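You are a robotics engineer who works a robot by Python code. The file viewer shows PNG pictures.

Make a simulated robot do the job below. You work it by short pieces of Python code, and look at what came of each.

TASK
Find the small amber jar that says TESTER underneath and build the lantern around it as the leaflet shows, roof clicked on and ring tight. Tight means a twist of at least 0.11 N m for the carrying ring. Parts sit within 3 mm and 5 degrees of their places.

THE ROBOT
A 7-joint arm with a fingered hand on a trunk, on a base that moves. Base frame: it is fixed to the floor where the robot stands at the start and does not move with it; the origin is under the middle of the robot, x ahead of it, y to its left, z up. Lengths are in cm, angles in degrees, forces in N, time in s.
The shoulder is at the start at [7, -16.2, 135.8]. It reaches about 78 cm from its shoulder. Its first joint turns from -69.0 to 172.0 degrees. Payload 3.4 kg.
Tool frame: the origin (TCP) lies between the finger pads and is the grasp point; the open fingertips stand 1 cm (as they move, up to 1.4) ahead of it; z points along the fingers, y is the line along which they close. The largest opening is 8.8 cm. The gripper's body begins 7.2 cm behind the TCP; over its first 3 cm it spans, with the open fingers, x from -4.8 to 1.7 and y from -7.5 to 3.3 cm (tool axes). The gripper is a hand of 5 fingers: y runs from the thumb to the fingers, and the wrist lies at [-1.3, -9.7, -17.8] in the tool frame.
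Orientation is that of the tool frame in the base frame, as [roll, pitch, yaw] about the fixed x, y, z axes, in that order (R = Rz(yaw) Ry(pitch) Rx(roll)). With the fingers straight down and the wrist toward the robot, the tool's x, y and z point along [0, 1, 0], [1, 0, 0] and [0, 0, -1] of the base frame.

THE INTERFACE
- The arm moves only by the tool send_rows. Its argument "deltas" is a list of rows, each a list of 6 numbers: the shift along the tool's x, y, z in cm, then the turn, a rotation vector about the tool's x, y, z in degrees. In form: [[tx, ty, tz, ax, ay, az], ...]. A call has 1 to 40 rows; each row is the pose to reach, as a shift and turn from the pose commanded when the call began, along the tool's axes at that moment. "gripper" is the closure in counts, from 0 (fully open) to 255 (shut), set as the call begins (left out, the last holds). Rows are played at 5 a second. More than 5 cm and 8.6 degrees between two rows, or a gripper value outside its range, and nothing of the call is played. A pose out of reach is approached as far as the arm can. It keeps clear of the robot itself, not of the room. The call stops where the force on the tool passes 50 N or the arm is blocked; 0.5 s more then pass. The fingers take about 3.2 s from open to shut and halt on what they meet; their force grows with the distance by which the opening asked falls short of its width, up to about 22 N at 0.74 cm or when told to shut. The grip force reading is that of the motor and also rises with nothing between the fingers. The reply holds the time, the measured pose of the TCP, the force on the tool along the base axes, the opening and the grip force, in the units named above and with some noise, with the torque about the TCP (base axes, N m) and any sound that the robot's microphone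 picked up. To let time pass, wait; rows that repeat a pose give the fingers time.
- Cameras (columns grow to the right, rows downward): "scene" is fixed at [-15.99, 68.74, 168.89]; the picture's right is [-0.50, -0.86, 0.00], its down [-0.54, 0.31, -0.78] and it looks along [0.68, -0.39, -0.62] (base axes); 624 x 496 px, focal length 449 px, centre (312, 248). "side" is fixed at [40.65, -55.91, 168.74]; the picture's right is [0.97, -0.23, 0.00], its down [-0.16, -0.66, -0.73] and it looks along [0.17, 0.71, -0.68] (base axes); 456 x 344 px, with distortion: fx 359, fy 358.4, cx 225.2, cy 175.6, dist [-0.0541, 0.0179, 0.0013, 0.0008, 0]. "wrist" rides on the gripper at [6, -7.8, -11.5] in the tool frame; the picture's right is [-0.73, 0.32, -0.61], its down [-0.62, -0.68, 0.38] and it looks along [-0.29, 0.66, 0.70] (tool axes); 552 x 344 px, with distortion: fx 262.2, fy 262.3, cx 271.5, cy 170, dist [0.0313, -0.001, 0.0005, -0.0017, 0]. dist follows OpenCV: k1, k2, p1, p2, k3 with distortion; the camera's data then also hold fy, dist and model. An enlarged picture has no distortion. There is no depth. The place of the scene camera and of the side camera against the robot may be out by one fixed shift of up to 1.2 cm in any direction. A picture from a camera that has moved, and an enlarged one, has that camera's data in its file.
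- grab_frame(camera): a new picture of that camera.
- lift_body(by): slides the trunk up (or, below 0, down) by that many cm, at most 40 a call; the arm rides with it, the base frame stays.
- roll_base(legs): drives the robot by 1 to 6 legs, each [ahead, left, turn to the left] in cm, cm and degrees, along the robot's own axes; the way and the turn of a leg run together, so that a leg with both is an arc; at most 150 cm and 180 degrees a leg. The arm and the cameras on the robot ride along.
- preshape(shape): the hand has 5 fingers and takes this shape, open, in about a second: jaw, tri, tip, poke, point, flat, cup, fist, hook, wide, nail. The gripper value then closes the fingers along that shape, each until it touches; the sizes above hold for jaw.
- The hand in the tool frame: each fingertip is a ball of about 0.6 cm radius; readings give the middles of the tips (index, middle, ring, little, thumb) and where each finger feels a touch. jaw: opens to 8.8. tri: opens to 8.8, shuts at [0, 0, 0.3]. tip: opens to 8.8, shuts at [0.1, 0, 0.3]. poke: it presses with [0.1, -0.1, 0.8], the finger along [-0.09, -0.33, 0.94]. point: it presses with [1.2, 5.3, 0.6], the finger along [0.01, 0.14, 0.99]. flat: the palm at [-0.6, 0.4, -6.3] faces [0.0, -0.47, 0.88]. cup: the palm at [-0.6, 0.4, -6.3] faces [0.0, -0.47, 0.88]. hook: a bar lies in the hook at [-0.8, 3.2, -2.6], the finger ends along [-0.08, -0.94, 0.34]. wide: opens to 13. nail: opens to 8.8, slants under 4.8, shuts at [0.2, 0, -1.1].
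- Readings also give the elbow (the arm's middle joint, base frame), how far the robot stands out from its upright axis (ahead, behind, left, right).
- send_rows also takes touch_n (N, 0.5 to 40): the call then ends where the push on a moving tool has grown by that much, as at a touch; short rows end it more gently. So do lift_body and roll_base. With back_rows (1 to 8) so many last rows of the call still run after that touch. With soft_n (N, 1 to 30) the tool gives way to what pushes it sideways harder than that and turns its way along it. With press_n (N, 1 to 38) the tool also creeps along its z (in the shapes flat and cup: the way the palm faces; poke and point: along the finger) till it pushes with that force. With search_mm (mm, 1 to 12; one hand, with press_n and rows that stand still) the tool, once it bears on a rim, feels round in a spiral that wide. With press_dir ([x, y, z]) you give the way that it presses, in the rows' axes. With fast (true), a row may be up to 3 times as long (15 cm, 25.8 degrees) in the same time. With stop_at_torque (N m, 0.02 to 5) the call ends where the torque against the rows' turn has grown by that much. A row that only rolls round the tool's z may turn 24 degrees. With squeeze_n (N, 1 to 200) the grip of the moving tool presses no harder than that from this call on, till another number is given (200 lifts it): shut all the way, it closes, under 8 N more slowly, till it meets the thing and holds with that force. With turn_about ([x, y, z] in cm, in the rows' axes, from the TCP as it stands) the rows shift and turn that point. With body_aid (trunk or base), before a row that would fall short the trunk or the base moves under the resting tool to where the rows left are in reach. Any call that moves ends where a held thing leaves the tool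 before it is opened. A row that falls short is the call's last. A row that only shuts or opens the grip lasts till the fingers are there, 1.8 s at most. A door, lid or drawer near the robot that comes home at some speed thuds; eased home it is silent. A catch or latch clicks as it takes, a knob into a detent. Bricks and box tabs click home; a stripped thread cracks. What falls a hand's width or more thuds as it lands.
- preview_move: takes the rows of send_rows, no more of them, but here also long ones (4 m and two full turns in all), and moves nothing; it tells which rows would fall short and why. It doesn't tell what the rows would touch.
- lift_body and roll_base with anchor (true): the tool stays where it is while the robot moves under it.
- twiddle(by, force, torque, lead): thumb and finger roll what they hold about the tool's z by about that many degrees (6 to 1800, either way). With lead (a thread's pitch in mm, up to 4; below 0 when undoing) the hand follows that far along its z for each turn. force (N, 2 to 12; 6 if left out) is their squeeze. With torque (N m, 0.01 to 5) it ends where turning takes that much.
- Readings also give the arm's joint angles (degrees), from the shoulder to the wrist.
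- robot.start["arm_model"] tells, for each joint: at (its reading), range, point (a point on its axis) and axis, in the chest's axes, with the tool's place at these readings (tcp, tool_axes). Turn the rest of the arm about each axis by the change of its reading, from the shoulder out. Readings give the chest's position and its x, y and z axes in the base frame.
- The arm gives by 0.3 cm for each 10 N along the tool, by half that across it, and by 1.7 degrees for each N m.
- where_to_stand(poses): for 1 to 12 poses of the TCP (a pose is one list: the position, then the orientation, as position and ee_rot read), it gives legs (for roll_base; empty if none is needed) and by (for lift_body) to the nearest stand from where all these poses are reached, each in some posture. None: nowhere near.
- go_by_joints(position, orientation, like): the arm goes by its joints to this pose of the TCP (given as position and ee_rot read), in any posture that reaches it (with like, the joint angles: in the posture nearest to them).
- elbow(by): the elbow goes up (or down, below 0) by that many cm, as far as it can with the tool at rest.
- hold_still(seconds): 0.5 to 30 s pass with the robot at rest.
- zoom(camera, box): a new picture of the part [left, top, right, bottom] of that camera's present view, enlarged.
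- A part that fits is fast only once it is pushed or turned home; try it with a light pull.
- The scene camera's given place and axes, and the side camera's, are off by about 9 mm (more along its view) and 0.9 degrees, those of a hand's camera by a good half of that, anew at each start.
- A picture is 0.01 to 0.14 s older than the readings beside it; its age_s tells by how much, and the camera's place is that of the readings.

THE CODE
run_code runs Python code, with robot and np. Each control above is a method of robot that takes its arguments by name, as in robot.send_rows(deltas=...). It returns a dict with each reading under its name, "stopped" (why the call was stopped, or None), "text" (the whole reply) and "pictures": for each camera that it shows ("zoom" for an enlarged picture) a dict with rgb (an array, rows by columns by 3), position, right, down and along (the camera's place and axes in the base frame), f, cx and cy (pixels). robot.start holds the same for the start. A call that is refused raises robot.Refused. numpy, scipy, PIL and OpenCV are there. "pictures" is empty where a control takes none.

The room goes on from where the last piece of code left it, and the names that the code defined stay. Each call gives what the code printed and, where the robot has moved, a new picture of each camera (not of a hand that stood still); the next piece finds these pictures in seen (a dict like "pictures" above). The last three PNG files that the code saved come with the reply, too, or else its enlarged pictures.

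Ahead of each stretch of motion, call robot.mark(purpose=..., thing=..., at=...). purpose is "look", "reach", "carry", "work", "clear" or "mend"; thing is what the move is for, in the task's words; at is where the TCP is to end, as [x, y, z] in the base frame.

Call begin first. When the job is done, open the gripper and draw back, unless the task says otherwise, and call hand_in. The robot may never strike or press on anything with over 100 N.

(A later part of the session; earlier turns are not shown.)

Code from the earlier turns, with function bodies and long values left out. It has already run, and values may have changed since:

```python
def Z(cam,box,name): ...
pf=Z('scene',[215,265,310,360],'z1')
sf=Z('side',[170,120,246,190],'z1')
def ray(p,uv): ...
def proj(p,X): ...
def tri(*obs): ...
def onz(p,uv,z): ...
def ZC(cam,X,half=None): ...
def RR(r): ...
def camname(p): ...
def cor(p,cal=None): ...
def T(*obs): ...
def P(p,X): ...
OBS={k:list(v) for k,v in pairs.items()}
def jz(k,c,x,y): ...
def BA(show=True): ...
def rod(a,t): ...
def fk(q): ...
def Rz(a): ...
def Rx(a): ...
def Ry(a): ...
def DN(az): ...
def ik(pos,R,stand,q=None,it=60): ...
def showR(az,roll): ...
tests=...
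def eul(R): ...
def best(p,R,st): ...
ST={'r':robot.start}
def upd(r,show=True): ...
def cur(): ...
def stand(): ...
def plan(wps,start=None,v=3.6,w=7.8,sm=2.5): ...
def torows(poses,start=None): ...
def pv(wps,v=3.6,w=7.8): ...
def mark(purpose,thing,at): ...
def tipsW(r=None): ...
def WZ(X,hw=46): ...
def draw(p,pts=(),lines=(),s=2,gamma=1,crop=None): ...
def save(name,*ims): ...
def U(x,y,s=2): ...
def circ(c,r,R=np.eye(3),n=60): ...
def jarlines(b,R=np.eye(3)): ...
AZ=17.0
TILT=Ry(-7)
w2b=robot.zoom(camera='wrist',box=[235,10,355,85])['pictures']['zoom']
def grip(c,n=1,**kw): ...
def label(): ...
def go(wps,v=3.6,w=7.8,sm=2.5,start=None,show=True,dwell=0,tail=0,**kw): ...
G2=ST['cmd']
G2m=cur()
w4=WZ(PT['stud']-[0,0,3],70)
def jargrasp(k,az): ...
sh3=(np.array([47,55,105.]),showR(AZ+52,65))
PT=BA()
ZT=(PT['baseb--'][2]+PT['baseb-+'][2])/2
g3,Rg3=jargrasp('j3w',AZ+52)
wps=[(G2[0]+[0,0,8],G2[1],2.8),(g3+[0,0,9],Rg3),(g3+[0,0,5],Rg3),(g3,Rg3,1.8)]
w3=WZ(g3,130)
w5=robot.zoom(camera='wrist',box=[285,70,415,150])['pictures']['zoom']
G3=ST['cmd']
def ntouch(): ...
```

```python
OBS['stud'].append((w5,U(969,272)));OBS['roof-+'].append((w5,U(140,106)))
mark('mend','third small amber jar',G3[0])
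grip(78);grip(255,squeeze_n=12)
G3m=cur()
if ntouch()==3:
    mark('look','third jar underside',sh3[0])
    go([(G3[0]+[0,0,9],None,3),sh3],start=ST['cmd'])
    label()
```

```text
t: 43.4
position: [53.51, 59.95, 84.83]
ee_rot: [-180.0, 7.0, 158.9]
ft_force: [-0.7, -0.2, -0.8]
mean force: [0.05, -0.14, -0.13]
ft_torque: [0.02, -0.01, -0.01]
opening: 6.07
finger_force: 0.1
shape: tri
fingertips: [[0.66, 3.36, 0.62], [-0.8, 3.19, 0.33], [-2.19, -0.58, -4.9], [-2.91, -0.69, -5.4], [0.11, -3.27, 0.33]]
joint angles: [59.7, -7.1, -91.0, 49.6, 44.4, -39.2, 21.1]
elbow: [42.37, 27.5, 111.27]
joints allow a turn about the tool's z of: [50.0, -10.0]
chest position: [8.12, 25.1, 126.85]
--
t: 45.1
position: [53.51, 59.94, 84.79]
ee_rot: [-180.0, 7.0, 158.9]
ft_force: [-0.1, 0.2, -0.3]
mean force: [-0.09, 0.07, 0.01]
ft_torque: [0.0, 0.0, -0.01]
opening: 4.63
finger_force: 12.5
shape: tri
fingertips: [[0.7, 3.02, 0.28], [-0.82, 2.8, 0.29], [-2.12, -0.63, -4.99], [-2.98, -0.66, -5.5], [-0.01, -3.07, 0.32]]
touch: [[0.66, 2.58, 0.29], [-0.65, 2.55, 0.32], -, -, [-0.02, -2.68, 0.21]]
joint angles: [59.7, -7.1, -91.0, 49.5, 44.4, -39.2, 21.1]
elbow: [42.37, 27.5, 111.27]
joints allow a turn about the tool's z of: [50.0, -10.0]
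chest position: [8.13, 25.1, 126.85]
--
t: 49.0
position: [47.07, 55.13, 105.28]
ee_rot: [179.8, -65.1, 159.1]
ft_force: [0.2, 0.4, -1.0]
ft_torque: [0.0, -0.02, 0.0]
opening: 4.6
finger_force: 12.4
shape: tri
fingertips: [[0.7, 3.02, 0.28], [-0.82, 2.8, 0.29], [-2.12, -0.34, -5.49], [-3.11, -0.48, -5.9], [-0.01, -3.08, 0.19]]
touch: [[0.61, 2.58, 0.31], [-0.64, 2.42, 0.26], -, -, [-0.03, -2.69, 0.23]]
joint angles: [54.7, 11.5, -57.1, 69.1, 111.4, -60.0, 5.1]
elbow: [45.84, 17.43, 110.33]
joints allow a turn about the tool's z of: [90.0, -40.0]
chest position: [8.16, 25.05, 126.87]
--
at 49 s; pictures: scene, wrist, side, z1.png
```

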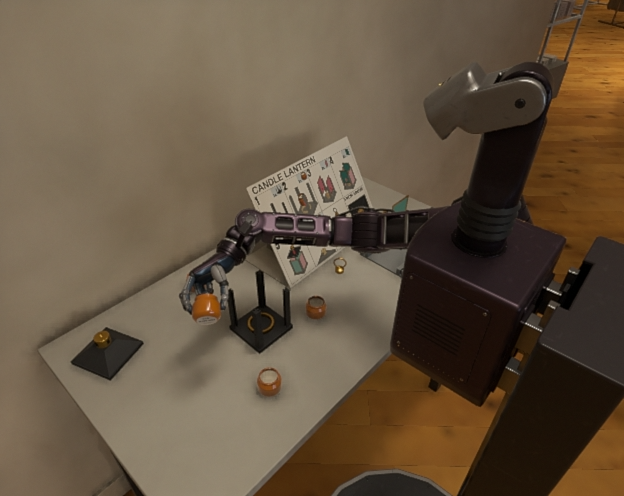

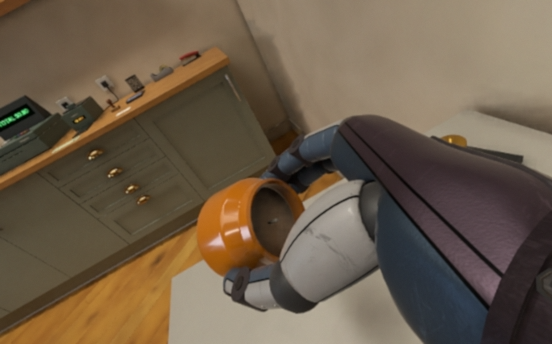

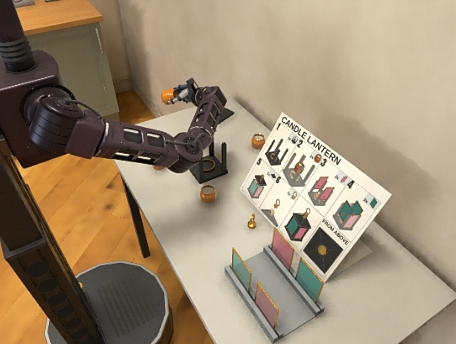

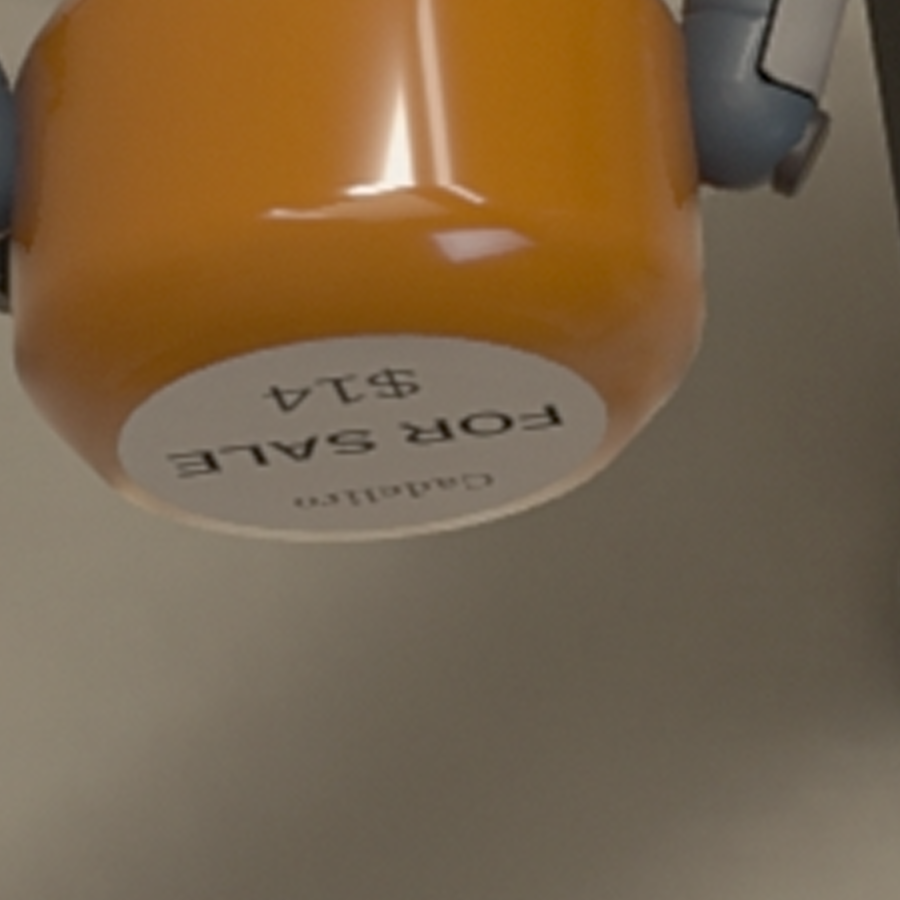

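```python
mark('carry','third jar (for sale) back to its place',G3[0])
go([(G3[0]+[0,0,9],G3[1]),(G3[0]+[0,0,1.5],None,3),(G3[0]+[0,0,-0.08],None,0.6)],start=ST['cmd']);print(G3m[0])
PT=BA();ZT=(PT['baseb--'][2]+PT['baseb-+'][2])/2
tests['j4']=([78.3,50.1,84.8],DN(AZ+22)@TILT);tests['inV']=([56,40.9,86.2],DN(AZ+90)@TILT);tests['inU']=([56,40.9,86.2],DN(AZ)@TILT)
tests['roof']=([66.9,75.9,87.5],DN(52))
ks=['j4','inV','pinkL','pinkLlo','pinkR','grF','grN','rack1','rack2']
res=[]
for u in (21,23,25):
  for v in (19,22,25,28):
    for h in (15,20,28):
      for z in (118,122,126.7):
        x,y=(Rz(AZ)@[u,v,0])[:2];st=(x,y,h,z)
        m=[best(*tests[k],st)[0] for k in ks];res.append((min(m),u,v,st,np.array(m).round()))
res.sort(key=lambda a:-a[0])
for r_ in res[:14]: print(round(r_[0],1),r_[1:3],np.array(r_[3]),r_[4])
print()
for r_ in res: 
    if r_[3][2]==20 and r_[3][3]==126.7: print(round(r_[0],1),r_[1:3],np.array(r_[3]),r_[4])
```

```text
t: 52.6
position: [53.49, 59.9, 84.75]
ee_rot: [179.9, 6.8, 159.0]
ft_force: [0.0, -0.2, -1.1]
ft_torque: [-0.02, -0.03, 0.01]
opening: 4.6
finger_force: 11.9
shape: tri
fingertips: [[0.7, 3.02, 0.28], [-0.82, 2.8, 0.29], [-2.12, -0.34, -5.49], [-3.11, -0.48, -5.9], [-0.01, -3.08, 0.19]]
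touch: [[0.56, 2.59, 0.32], [-0.8, 2.52, 0.25], -, -, [0.06, -2.76, 0.17]]
joint angles: [60.9, -7.1, -93.9, 49.3, 46.3, -37.8, 22.4]
elbow: [42.81, 27.71, 111.79]
joints allow a turn about the tool's z of: [50.0, -10.0]
chest position: [8.13, 25.03, 126.87]
--
[53.51 59.94 84.79]
{'scene': array([ 0.35, -0.57, -0.24, -0.29,  0.03, -0.4 ]), 'side': array([-0.51, -0.23, -0.44,  0.41,  0.03, -0.02]), 'wrist': array([ 0.63, -0.5 ,  0.31, -0.11, -0.33,  0.47])} rms 0.567181534255969
post++ [59.11 46.81 95.45] 0.04
post+- [61.74 37.94 95.44] 0.03
post-- [52.89 35.11 95.44] 0.02
post-+ [50.22 44.07 95.42] 0.03
base-+ [48.94 44.76 83.33] 0.05
base-- [52.21 34.01 83.33] 0.14
baseb-+ [48.94 44.79 82.04] 0.04
baseb-- [52.23 34.01 82.06] 0.05
stud [66.85 76.13 89.2 ] 0.08
roof-- [65.76 68.14 83.08] 0.05
roof-+ [58.8  77.2  83.07] 0.04
roof+- [74.92 75.05 83.07] 0.04
pinkfarL [66.81  0.46 94.43] 0.02
grfarL [ 70.2  -10.22  94.42] 0.09
grfarR [ 72.63 -18.04  94.43] 0.1
grnearL [54.53 -3.55 94.43] 0.03
grnearR [ 56.87 -11.42  94.44] 0.04
pinknearL [ 57.74 -14.13  94.43] 0.03
pinknearR [ 60.12 -21.92  94.42] 0.02
tabc [ 53.35 -42.39  81.13] 0.11
j1w [53.74 26.3  86.3 ] 0.09
j2w [39.49 46.68 86.31] 0.05
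j3w [53.31 60.08 86.3 ] 0.03
j4w [78.33 50.28 86.3 ] 0.03
base+- [63.06 37.33 83.33] 0.09
leafc [65.61 27.23 82.98] 0.07
10.1 (23, 19) [ 16.44  24.89  15.   118.  ] [15. 32. 22. 28. 19. 10. 13. 43. 33.]
9.7 (21, 19) [ 14.53  24.31  20.   118.  ] [14. 33. 21. 27. 18. 10. 12. 45. 30.]
9.3 (25, 19) [ 18.35  25.48  15.   118.  ] [21. 31. 23. 28. 20.  9.  9. 46. 30.]
8.8 (23, 19) [ 16.44  24.89  20.   118.  ] [26. 32. 23. 28. 19.  9.  9. 47. 24.]
8.7 (21, 22) [ 13.65  27.18  20.   118.  ] [25. 33. 21. 27. 17.  9.  9. 42. 32.]
8.5 (21, 25) [ 12.77  30.05  15.   118.  ] [18. 32. 19. 26. 15. 10.  9. 33. 40.]
8.4 (23, 22) [ 15.56  27.76  15.   118.  ] [22. 32. 22. 27. 18. 10.  8. 40. 35.]
7.2 (25, 19) [ 18.35  25.48  15.   122.  ] [17. 34. 25. 29. 23.  7.  8. 52. 31.]
7.1 (21, 19) [ 14.53  24.31  28.   118.  ] [30. 34. 21. 28. 18.  7.  7. 41. 24.]
7.1 (21, 22) [ 13.65  27.18  20.   122.  ] [ 8. 36. 23. 29. 19.  8.  7. 40. 34.]
6.9 (23, 19) [ 16.44  24.89  20.   122.  ] [21. 35. 25. 29. 22.  7.  8. 47. 31.]
6.7 (23, 22) [ 15.56  27.76  15.   122.  ] [15. 34. 24. 29. 20.  8.  7. 46. 38.]
6.2 (25, 19) [ 18.35  25.48  20.   118.  ] [27. 30. 24. 28. 20.  8.  6. 45. 23.]
5.7 (21, 28) [ 11.9   32.92  15.   118.  ] [25. 32. 18. 25. 13. 10.  6. 26. 35.]

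3.2 (25, 19) [ 18.35  25.48  20.   126.7 ] [20. 38. 27. 31. 25.  3.  4. 33. 38.]
3.2 (23, 22) [ 15.56  27.76  20.   126.7 ] [ 7. 40. 26. 31. 23.  4.  3. 25. 41.]
-2.2 (25, 22) [ 17.48  28.35  20.   126.7 ] [27. 39. 27. 31. 24.  2. -2. 19. 40.]
-3.2 (21, 28) [ 11.9   32.92  20.   126.7 ] [-3. 40. 24. 30. 19.  7.  0. 16. 44.]
-4.6 (23, 25) [ 14.69  30.63  20.   126.7 ] [20. 40. 25. 31. 22.  4. -5. 23. 44.]
-7.5 (23, 19) [ 16.44  24.89  20.   126.7 ] [-8. 39. 26. 31. 24.  5.  8. 36. 39.]
-8.6 (21, 25) [ 12.77  30.05  20.   126.7 ] [-9. 40. 24. 30. 21.  6.  3. 35. 44.]
-28.4 (21, 22) [ 13.65  27.18  20.   126.7 ] [-28.  39.  25.  31.  22.   6.   7.  33.  42.]
-30.4 (23, 28) [ 13.81  33.5   20.   126.7 ] [ 26.  41.  25.  31.  20.   5. -30.  26.  42.]
-35.8 (25, 25) [ 16.6   31.22  20.   126.7 ] [ 33.  38.  26.  32.  23.   2. -36.  11.  43.]
-40.9 (21, 19) [ 14.53  24.31  20.   126.7 ] [-41.  39.  26.  31.  23.   6.   9.  41.  40.]
-64.8 (25, 28) [ 15.72  34.09  20.   126.7 ] [ 38.  38.  25.  32.  21.   2. -65.  22.  40.]
at 53 s; pictures: scene, wrist, side
```

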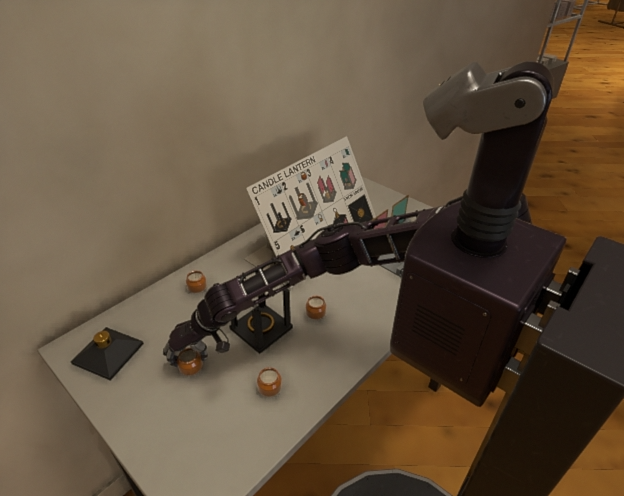

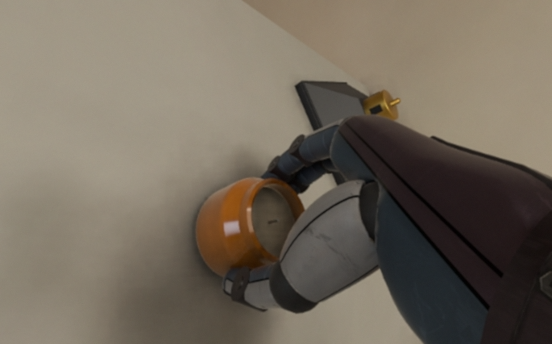

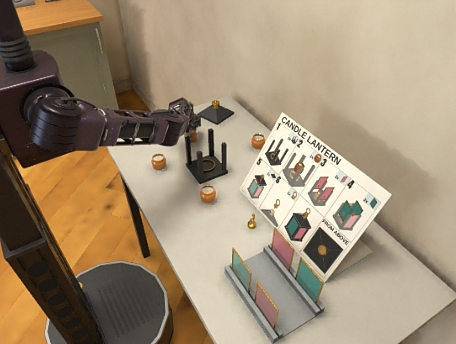

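```python
g4,Rg4=jargrasp('j4w',AZ+24);g4[2]=ZT+2.65
rollv=Rz(20)@[10,0,0]
wps=[(G3[0]+[0,0,8],G3[1],2.8),(G3[0]+[4,-2,15],None),(g4-rollv+[0,0,15],Rg4)]
pv(wps)
mark('clear','third jar (for sale)',G3[0])
go([(G3[0]+[0,0,-0.15],G3[1])],sm=0.9,start=ST['cmd'],gripper=25,tail=2,show=False)
mark('reach','fourth small amber jar',g4)
go(wps,start=ST['cmd'],gripper=35)
upd(robot.roll_base(legs=[[10,0,0]]))
wps=[(g4+[0,0,6],Rg4)]
pv(wps+[(g4,Rg4,1.8)])
w6=WZ(PT['j4w'],90)
save('z1',draw(w6,[PT['j4w'],*tipsW()],jarlines([*PT['j4w'][:2],ZT]),gamma=.7));print(g4)
```

```text
13 rows: every row is in reach
fingertips at the last pose, as now bent (base frame): [[70.8, 49.3, 99.4], [71.6, 48.0, 99.6], [69.5, 45.5, 105.5], [70.1, 44.7, 106.1], [66.6, 44.8, 99.6]]
t: 57.6
position: [69.01, 46.82, 99.84]
ee_rot: [180.0, 6.7, 130.6]
ft_force: [0.3, -0.4, -0.8]
ft_torque: [0.03, 0.01, -0.01]
opening: 7.8
finger_force: 0.1
shape: tri
fingertips: [[0.74, 4.37, 0.37], [-0.7, 4.39, 0.28], [-2.03, -0.56, -4.79], [-3.1, -0.7, -5.16], [0.04, -4.42, 0.27]]
joint angles: [76.7, 14.7, -84.7, 66.0, 50.6, -58.6, 36.5]
elbow: [49.66, 17.76, 119.87]
joints allow a turn about the tool's z of: [70.0, -50.0]
chest position: [8.02, 25.03, 126.82]
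--
t: 59.1
position: [78.56, 50.14, 99.7]
ee_rot: [-180.0, 6.7, 130.5]
ft_force: [0.2, -0.1, -0.2]
ft_torque: [0.05, -0.02, -0.02]
opening: 7.8
finger_force: 0.1
shape: tri
fingertips: [[0.74, 4.37, 0.37], [-0.7, 4.39, 0.28], [-2.03, -0.56, -4.79], [-3.1, -0.7, -5.16], [0.04, -4.42, 0.27]]
joint angles: [76.7, 14.7, -84.7, 65.9, 50.7, -58.6, 36.3]
elbow: [59.05, 20.77, 119.77]
chest position: [17.6, 28.43, 126.65]
--
9 rows: every row is in reach
fingertips at the last pose, as now bent (base frame): [[81.3, 53.5, 84.4], [82.2, 52.5, 84.6], [78.9, 48.6, 89.8], [79.4, 47.9, 90.4], [75.1, 47.2, 84.5]]
[78.41 50.19 84.7 ]
at 59 s; pictures: scene, wrist, side, z1.png
```

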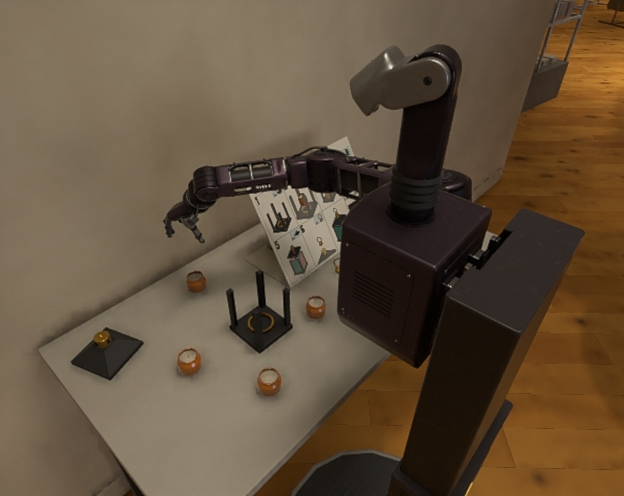

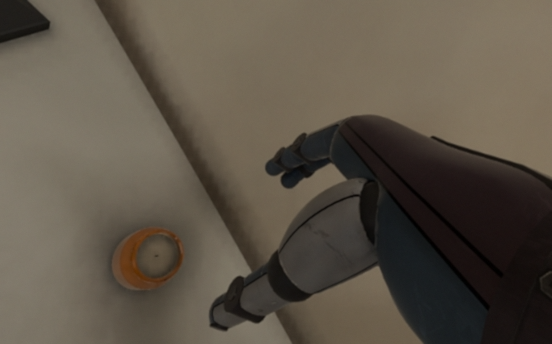

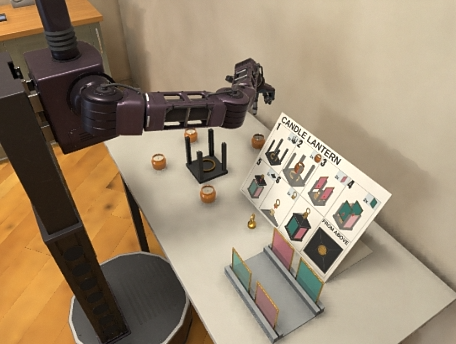

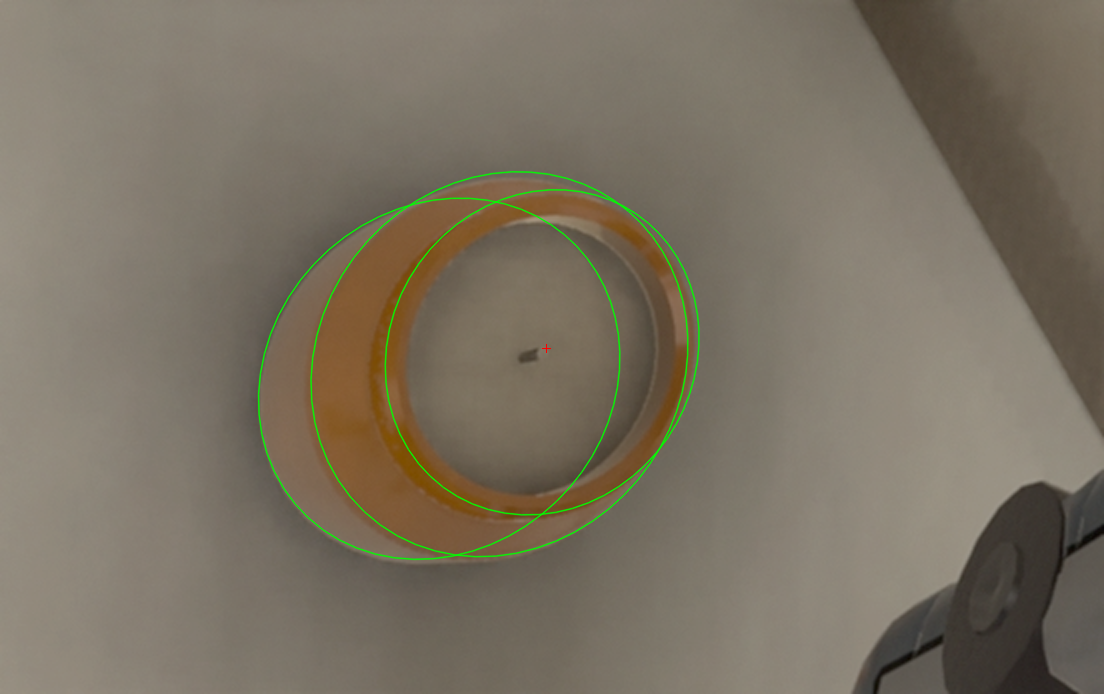

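```python
OBS['j4w'].append((w6,U(541,353)))
g4=g4+DN(AZ+24)@[0.03,-0.08,0];g4[2]=84.85
sh4=(np.array([54.5,43,108.]),showR(AZ+58,62))
pv([(g4,Rg4),(g4+[0,0,12],Rg4),(g4+[-8,-1,21],DN(AZ+35)),sh4,([56,40.9,103],DN(AZ+90)@TILT)])
go([(g4+[0,0,5],Rg4),(g4,Rg4,1.6)],gripper=58)
grip(255,squeeze_n=12)
G4=ST['cmd'];G4m=cur();print(g4)
if ntouch()==3:
    mark('carry','fourth jar: over the frame, underside shown',sh4[0])
    go([(g4+[0,0,12],None,3),(g4+[-8,-1,21],DN(AZ+35)),sh4],start=ST['cmd'])
    label()
```

```text
32 rows: every row is in reach
fingertips at the last pose, as now bent (base frame): [[54.0, 44.9, 102.6], [55.4, 45.3, 102.9], [57.6, 40.8, 108.1], [58.5, 40.9, 108.7], [57.3, 36.7, 102.8]]
t: 61.8
position: [78.25, 50.18, 84.81]
ee_rot: [-180.0, 7.3, 131.0]
ft_force: [0.2, 0.8, 1.1]
ft_torque: [-0.03, 0.0, 0.02]
opening: 6.75
finger_force: 0.1
shape: tri
fingertips: [[0.62, 3.96, 0.26], [-0.75, 3.97, 0.34], [-2.03, -0.56, -4.79], [-3.1, -0.7, -5.16], [-0.05, -4.03, 0.23]]
joint angles: [62.2, 4.6, -85.9, 40.8, 43.8, -38.8, 30.8]
elbow: [55.09, 25.25, 112.13]
joints allow a turn about the tool's z of: [40.0, -10.0]
chest position: [17.48, 28.5, 126.66]
--
t: 63.7
position: [78.27, 50.19, 84.78]
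ee_rot: [-180.0, 7.3, 131.0]
ft_force: [-0.6, 0.5, 0.4]
mean force: [-0.03, -0.03, -0.06]
ft_torque: [0.01, 0.0, 0.01]
opening: 4.56
finger_force: 11.9
shape: tri
fingertips: [[0.74, 2.86, 0.28], [-0.72, 2.88, 0.32], [-2.12, -0.54, -5.09], [-2.95, -0.7, -5.69], [-0.03, -3.03, 0.21]]
touch: [[0.6, 2.46, 0.31], [-0.59, 2.51, 0.31], -, -, [0.01, -2.77, 0.21]]
joint angles: [62.2, 4.5, -85.9, 40.7, 43.9, -38.8, 30.6]
elbow: [55.08, 25.4, 112.47]
joints allow a turn about the tool's z of: [40.0, -10.0]
chest position: [17.5, 28.51, 126.66]
--
[78.33 50.16 84.85]
t: 68.8
position: [54.52, 42.94, 108.07]
ee_rot: [-179.7, -61.8, 164.7]
ft_force: [0.4, -0.2, -1.4]
ft_torque: [-0.02, 0.0, -0.02]
opening: 4.7
finger_force: 11.7
shape: tri
fingertips: [[0.68, 2.8, 0.32], [-0.67, 2.84, 0.28], [-2.05, -0.36, -5.52], [-3.13, -0.49, -6.02], [-0.03, -3.14, 0.28]]
touch: [[0.63, 2.49, 0.39], [-0.59, 2.47, 0.28], -, -, [0.0, -2.86, 0.29]]
joint angles: [54.0, 39.2, -59.4, 97.3, 123.0, -63.0, 5.2]
elbow: [55.53, 6.29, 113.09]
joints allow a turn about the tool's z of: [120.0, -40.0]
chest position: [17.47, 28.26, 126.65]
--
at 69 s; pictures: scene, wrist, side, z1.png
```

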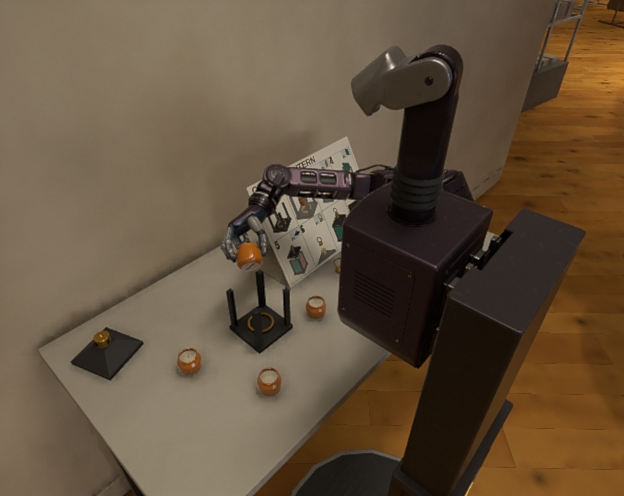

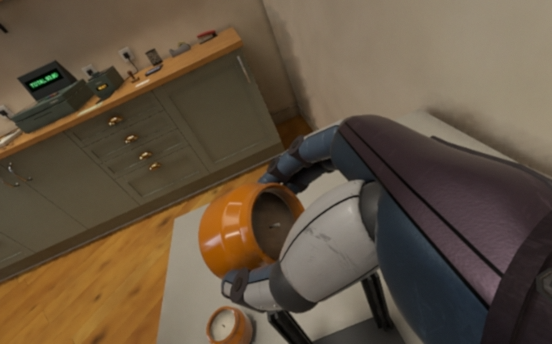

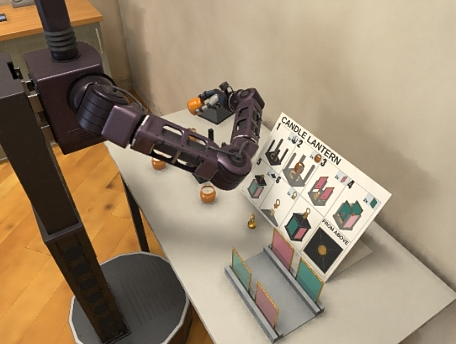

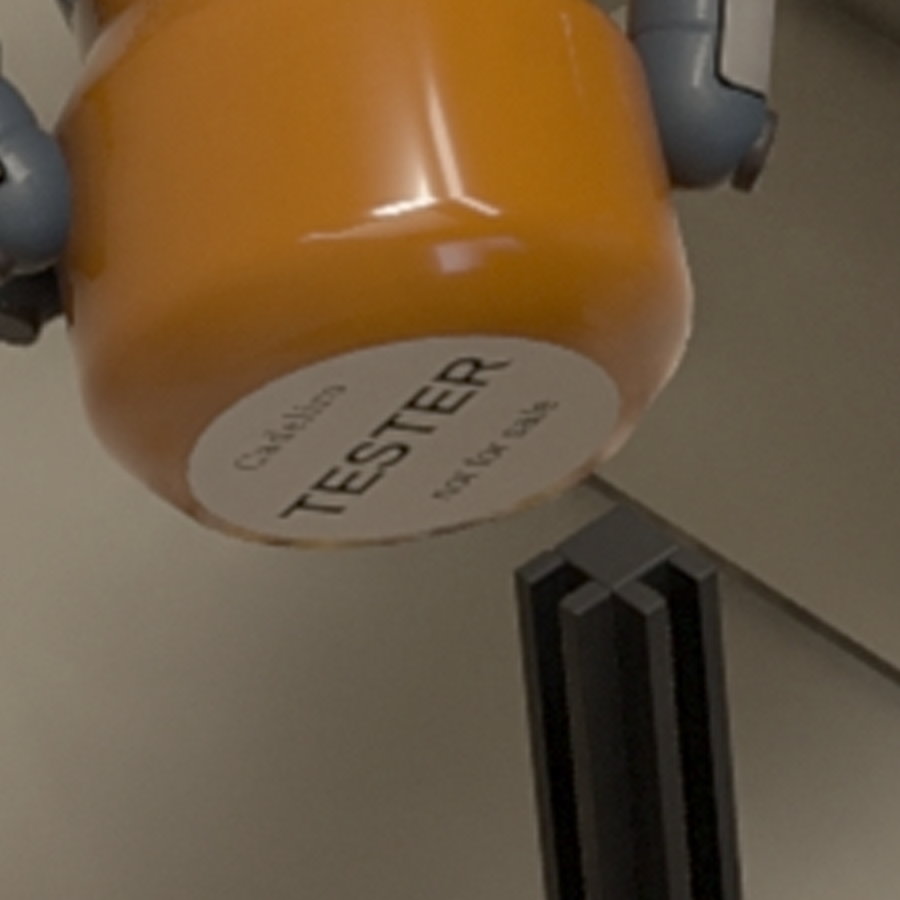

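```python
FM=dict(c=np.array([56.0,41.0]),az=17.0,zt=95.44,zb=83.33,a=4.72,h=0.53,fl=0.55,g=0.26,B=5.65,ri=2.9,ro=3.3,rh=1.0)
def FW(u,v,z,F=None):
    F=F or FM;return np.r_[F['c']+(Rz(F['az'])@[u,v,0])[:2],z]
def postoutline(su,sv,z,F=None):
    F=F or FM;a,h,fl,g=F['a'],F['h'],F['fl'],F['g']
    o=[(a+h,a+h),(a-h-fl,a+h),(a-h-fl,a+g),(a-h,a+g),(a-h,a-g),(a-h-fl,a-g),(a-h-fl,a-h),(a-h,a-h),(a-h,a-h-fl),(a-g,a-h-fl),(a-g,a-h),(a+g,a-h),(a+g,a-h-fl),(a+h,a-h-fl),(a+h,a+h)]
    return np.array([FW(su*x,sv*y,z,F) for x,y in o])
def framelines(F=None,ring=True):
    F=F or FM;B=F['B']
    L=[postoutline(su,sv,F['zt'],F) for su in(1,-1) for sv in(1,-1)]
    L.append(np.array([FW(x*B,y*B,F['zb'],F) for x,y in[(1,1),(1,-1),(-1,-1),(-1,1),(1,1)]]))
    if ring: L+=[circ([*F['c'],F['zb']+F['rh']],F[k]) for k in('ri','ro')]
    return L
def crop(p,X,half=30,s=8,lines=(),pts=(),gamma=0.55):
    u,v=np.round(P(p,X)).astype(int);q=dict(p)
    im=np.pad(p['rgb'],((200,200),(200,200),(0,0)))
    q['rgb']=im[v-half+200:v+half+200,u-half+200:u+half+200];q['cx']=p['cx']-(u-half);q['cy']=p['cy']-(v-half)
    return draw(q,pts,lines,s,gamma),q
L=framelines()
save('z1',np.vstack([np.hstack([crop(p,FW(su*4.5,sv*4.5,95.44),28,6,L)[0] for su,sv in[(1,1),(1,-1),(-1,-1),(-1,1)]]) for p in(pf,sf)]))
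save('z2',draw(pf,lines=L,gamma=.6));save('z3',draw(w2b,lines=L,gamma=.6))
```

```text
at 69 s; pictures: z1.png, z2.png, z3.png
```

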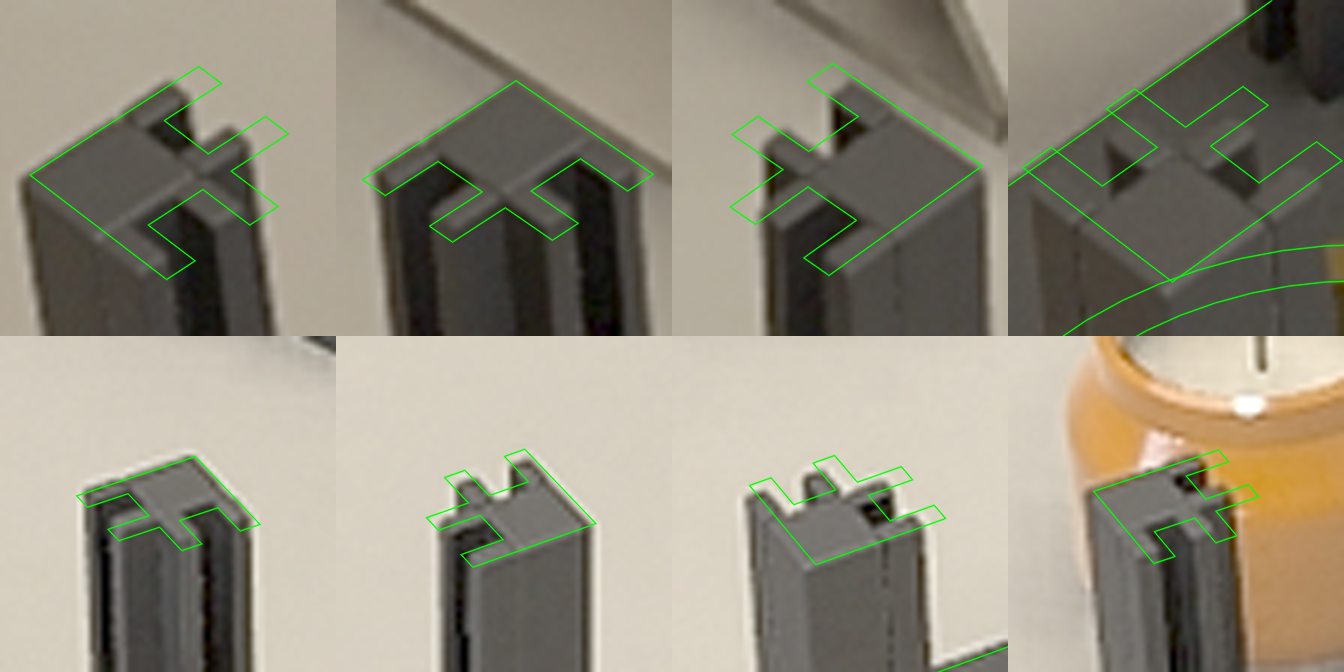

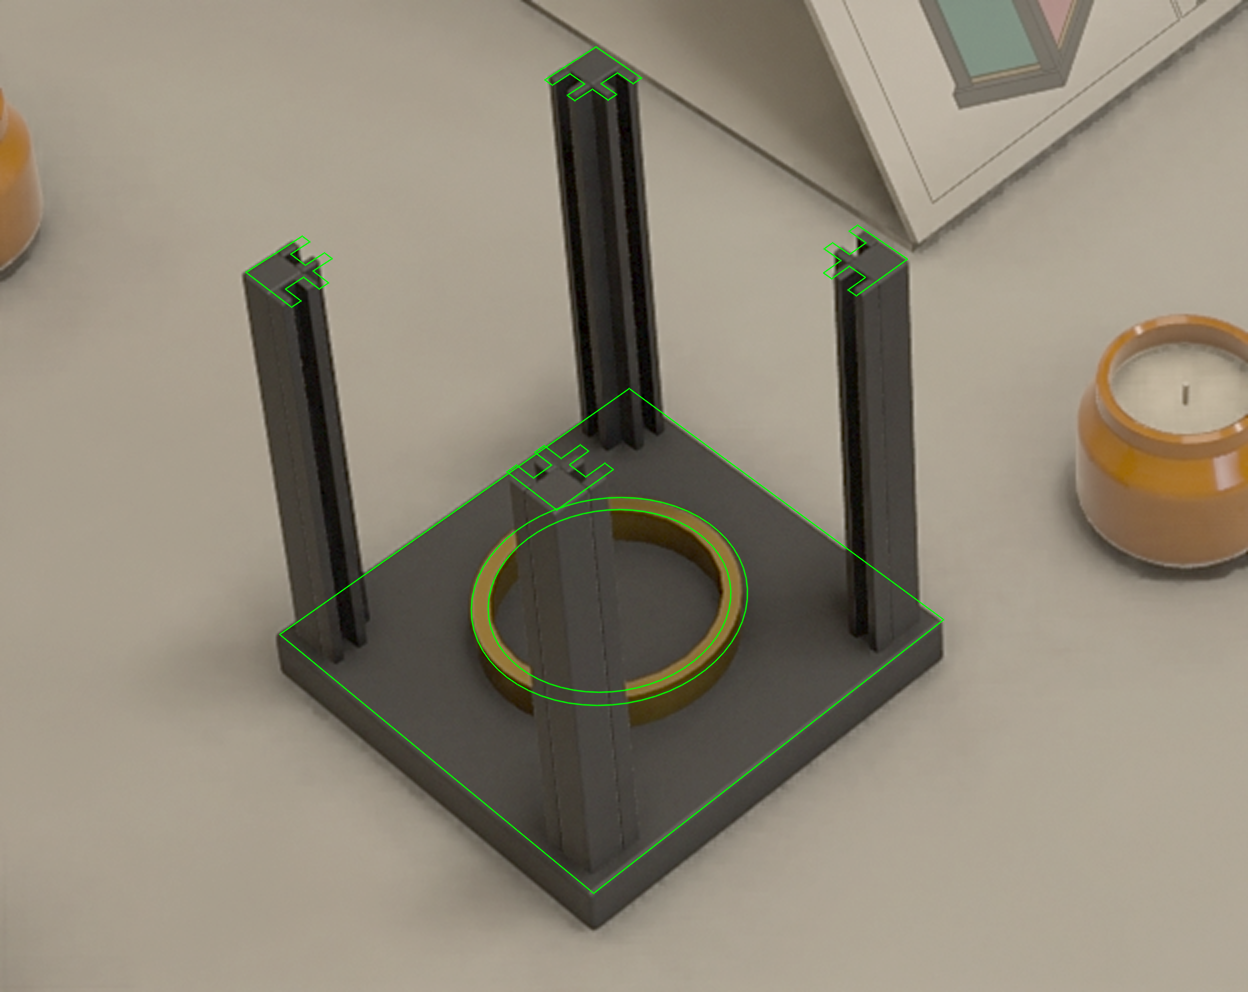

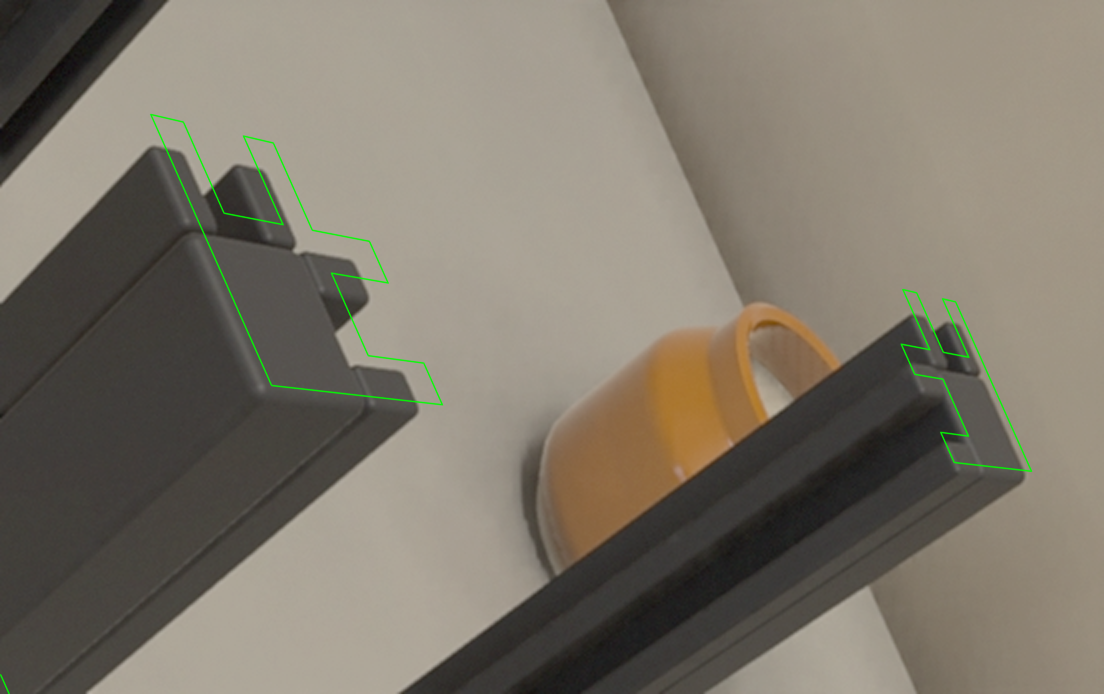

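```python
FM.update(a=4.76,h=0.5,fl=0.5,g=0.24,zt=95.38,ri=2.8,ro=3.22,rh=0.95)
Rin=DN(AZ+90)@Ry(-7.3)
pin=np.array([*FM['c'],G4m[0][2]+1.28])-DN(AZ+90)@[-0.02,-0.14,0]
mark('carry','TESTER jar into the frame',pin)
go([(pin+[0,0,17],Rin),(pin+[0,0,12],Rin,2.5),(pin+[0,0,2.2],Rin,1.8)]);print(pin)
s5=ZC('scene',[*FM['c'],90]);d5=ZC('side',[*FM['c'],90]);w7=WZ([*FM['c'],85],130)
p,R=cur();jb=p+[0,0,-(G4m[0][2]-ZT)]+DN(AZ+90)@[-0.02,-0.14,0]
L=framelines()+jarlines(jb)
save('z1',draw(s5,lines=L,gamma=.6));save('z2',draw(d5,lines=L,gamma=.6));save('z3',draw(w7,lines=L,gamma=.6))
```

```text
t: 73.6
position: [55.94, 41.32, 88.14]
ee_rot: [179.9, 7.2, -163.0]
ft_force: [-0.2, -0.1, -1.0]
ft_torque: [-0.01, 0.02, -0.03]
opening: 4.6
finger_force: 12.2
shape: tri
fingertips: [[0.68, 2.8, 0.32], [-0.81, 2.76, 0.4], [-2.05, -0.36, -5.52], [-3.13, -0.49, -6.02], [-0.09, -3.27, 0.33]]
touch: [[0.64, 2.51, 0.37], [-0.59, 2.5, 0.23], -, -, [-0.13, -2.88, 0.31]]
joint angles: [48.4, 38.6, -78.2, 107.0, 64.2, -48.1, -27.0]
elbow: [53.6, 6.35, 109.83]
joints allow a turn about the tool's z of: [100.0, -200.0]
chest position: [17.45, 28.25, 126.67]
--
[55.94 41.13 86.06]
at 74 s; pictures: scene, wrist, side, z1.png, z2.png, z3.png
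```

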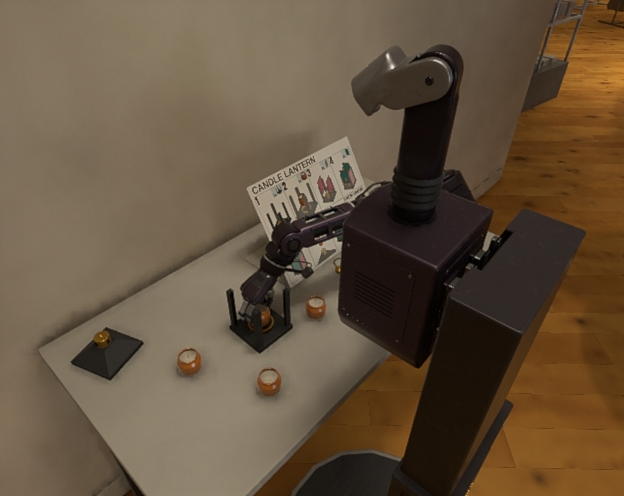

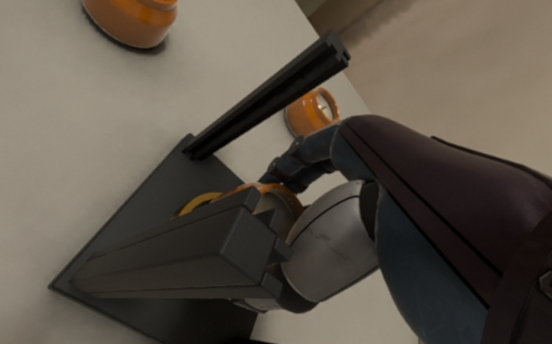

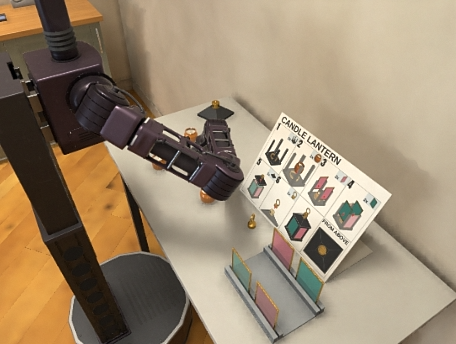

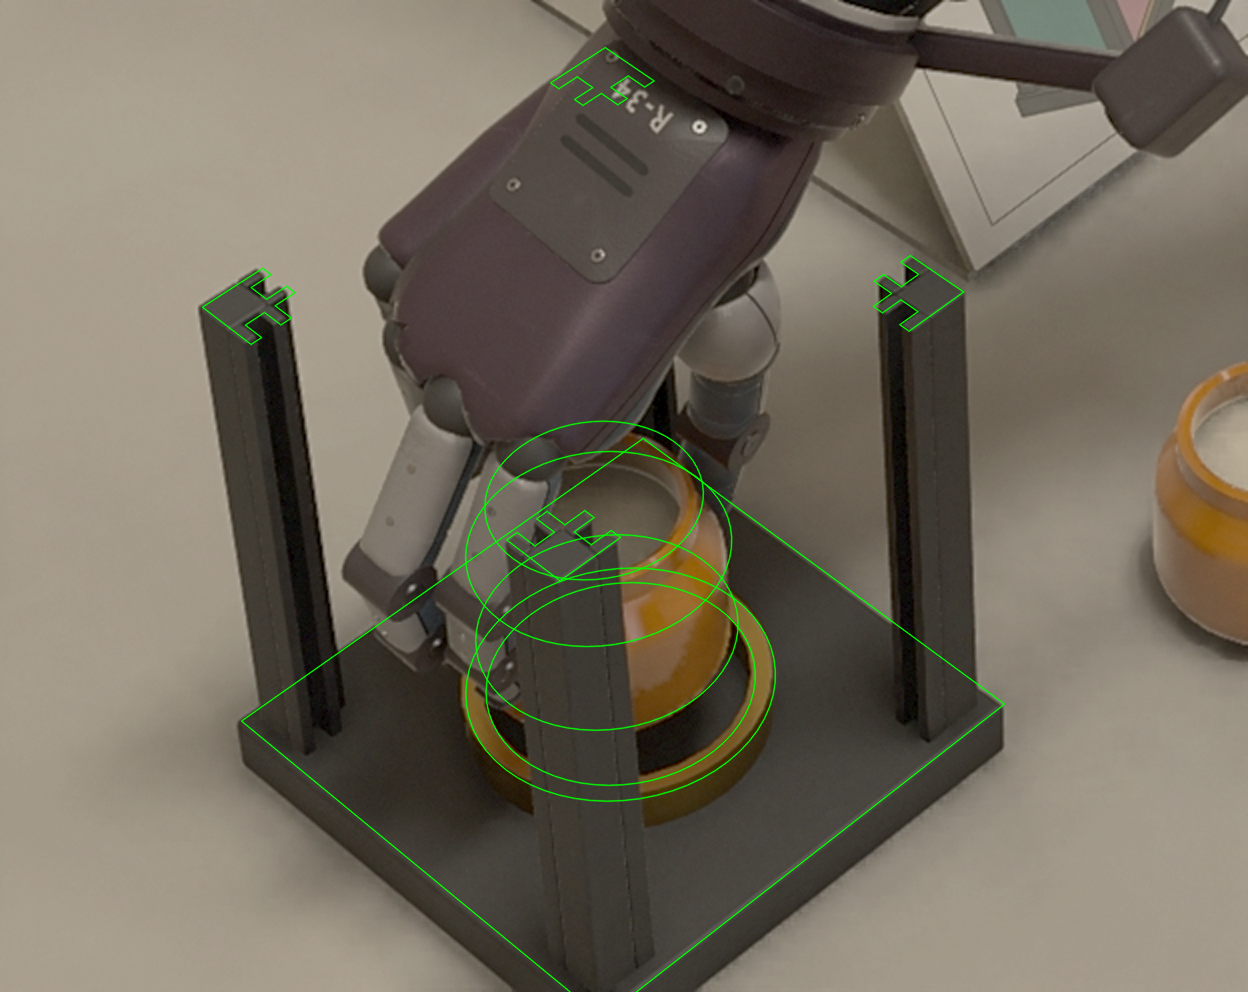

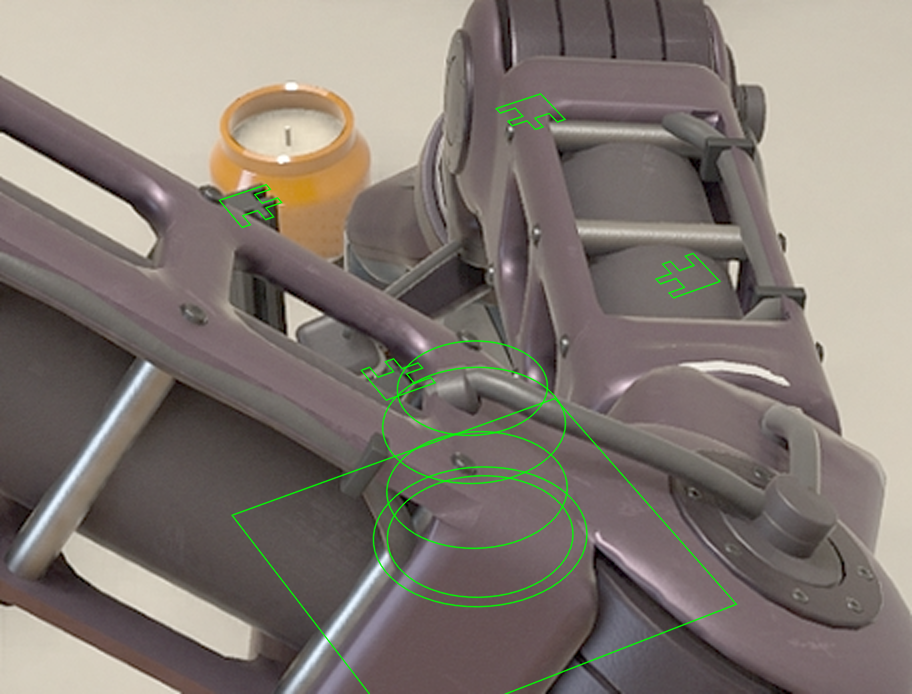

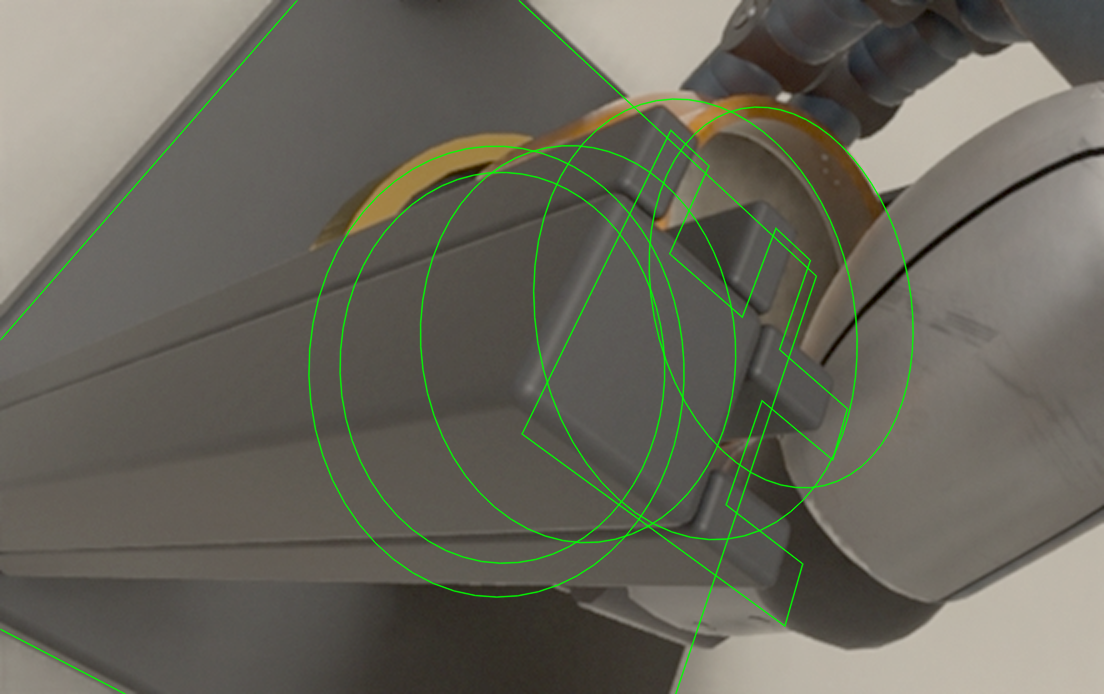

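```python
w7b=robot.zoom(camera='wrist',box=[290,20,390,82])['pictures']['zoom'];w7c=robot.zoom(camera='wrist',box=[0,120,300,307])['pictures']['zoom']
save('z1',draw(w7b,lines=framelines(),gamma=.5));save('z2',draw(w7c,lines=framelines(),gamma=.5))
p,R=cur();pt=np.array([p[0]+0.03,p[1]-0.22,0])
go([(pt+[0,0,87.2],R,0.6),(pt+[0,0,85.75],R,0.25)],sm=1.5,touch_n=3.5)
s5=ZC('scene',[*FM['c'],88]);save('z3',draw(s5,lines=jarlines([*FM['c'],FM['zb']]),gamma=.6))
```

```text
t: 76.0
position: [55.89, 40.98, 86.31]
ee_rot: [179.9, 7.2, -163.0]
ft_force: [-0.9, 1.3, -0.5]
ft_torque: [0.04, -0.02, -0.01]
opening: 4.66
finger_force: 11.8
shape: tri
fingertips: [[0.68, 2.8, 0.32], [-0.78, 2.81, 0.29], [-2.05, -0.36, -5.52], [-3.13, -0.49, -6.02], [-0.09, -3.27, 0.33]]
touch: [[0.6, 2.51, 0.36], [-0.52, 2.53, 0.33], -, -, [-0.14, -2.83, 0.27]]
joint angles: [46.6, 38.2, -78.8, 104.6, 63.8, -46.0, -29.1]
elbow: [53.09, 6.53, 109.07]
joints allow a turn about the tool's z of: [110.0, -200.0]
chest position: [17.44, 28.25, 126.66]
stopped in row 9: the force on the tool changed by as much as was asked; the commanded pose now lies on the row's line, as far along as the tool got
--
at 76 s; pictures: scene, wrist, side, z1.png, z2.png, z3.png
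```

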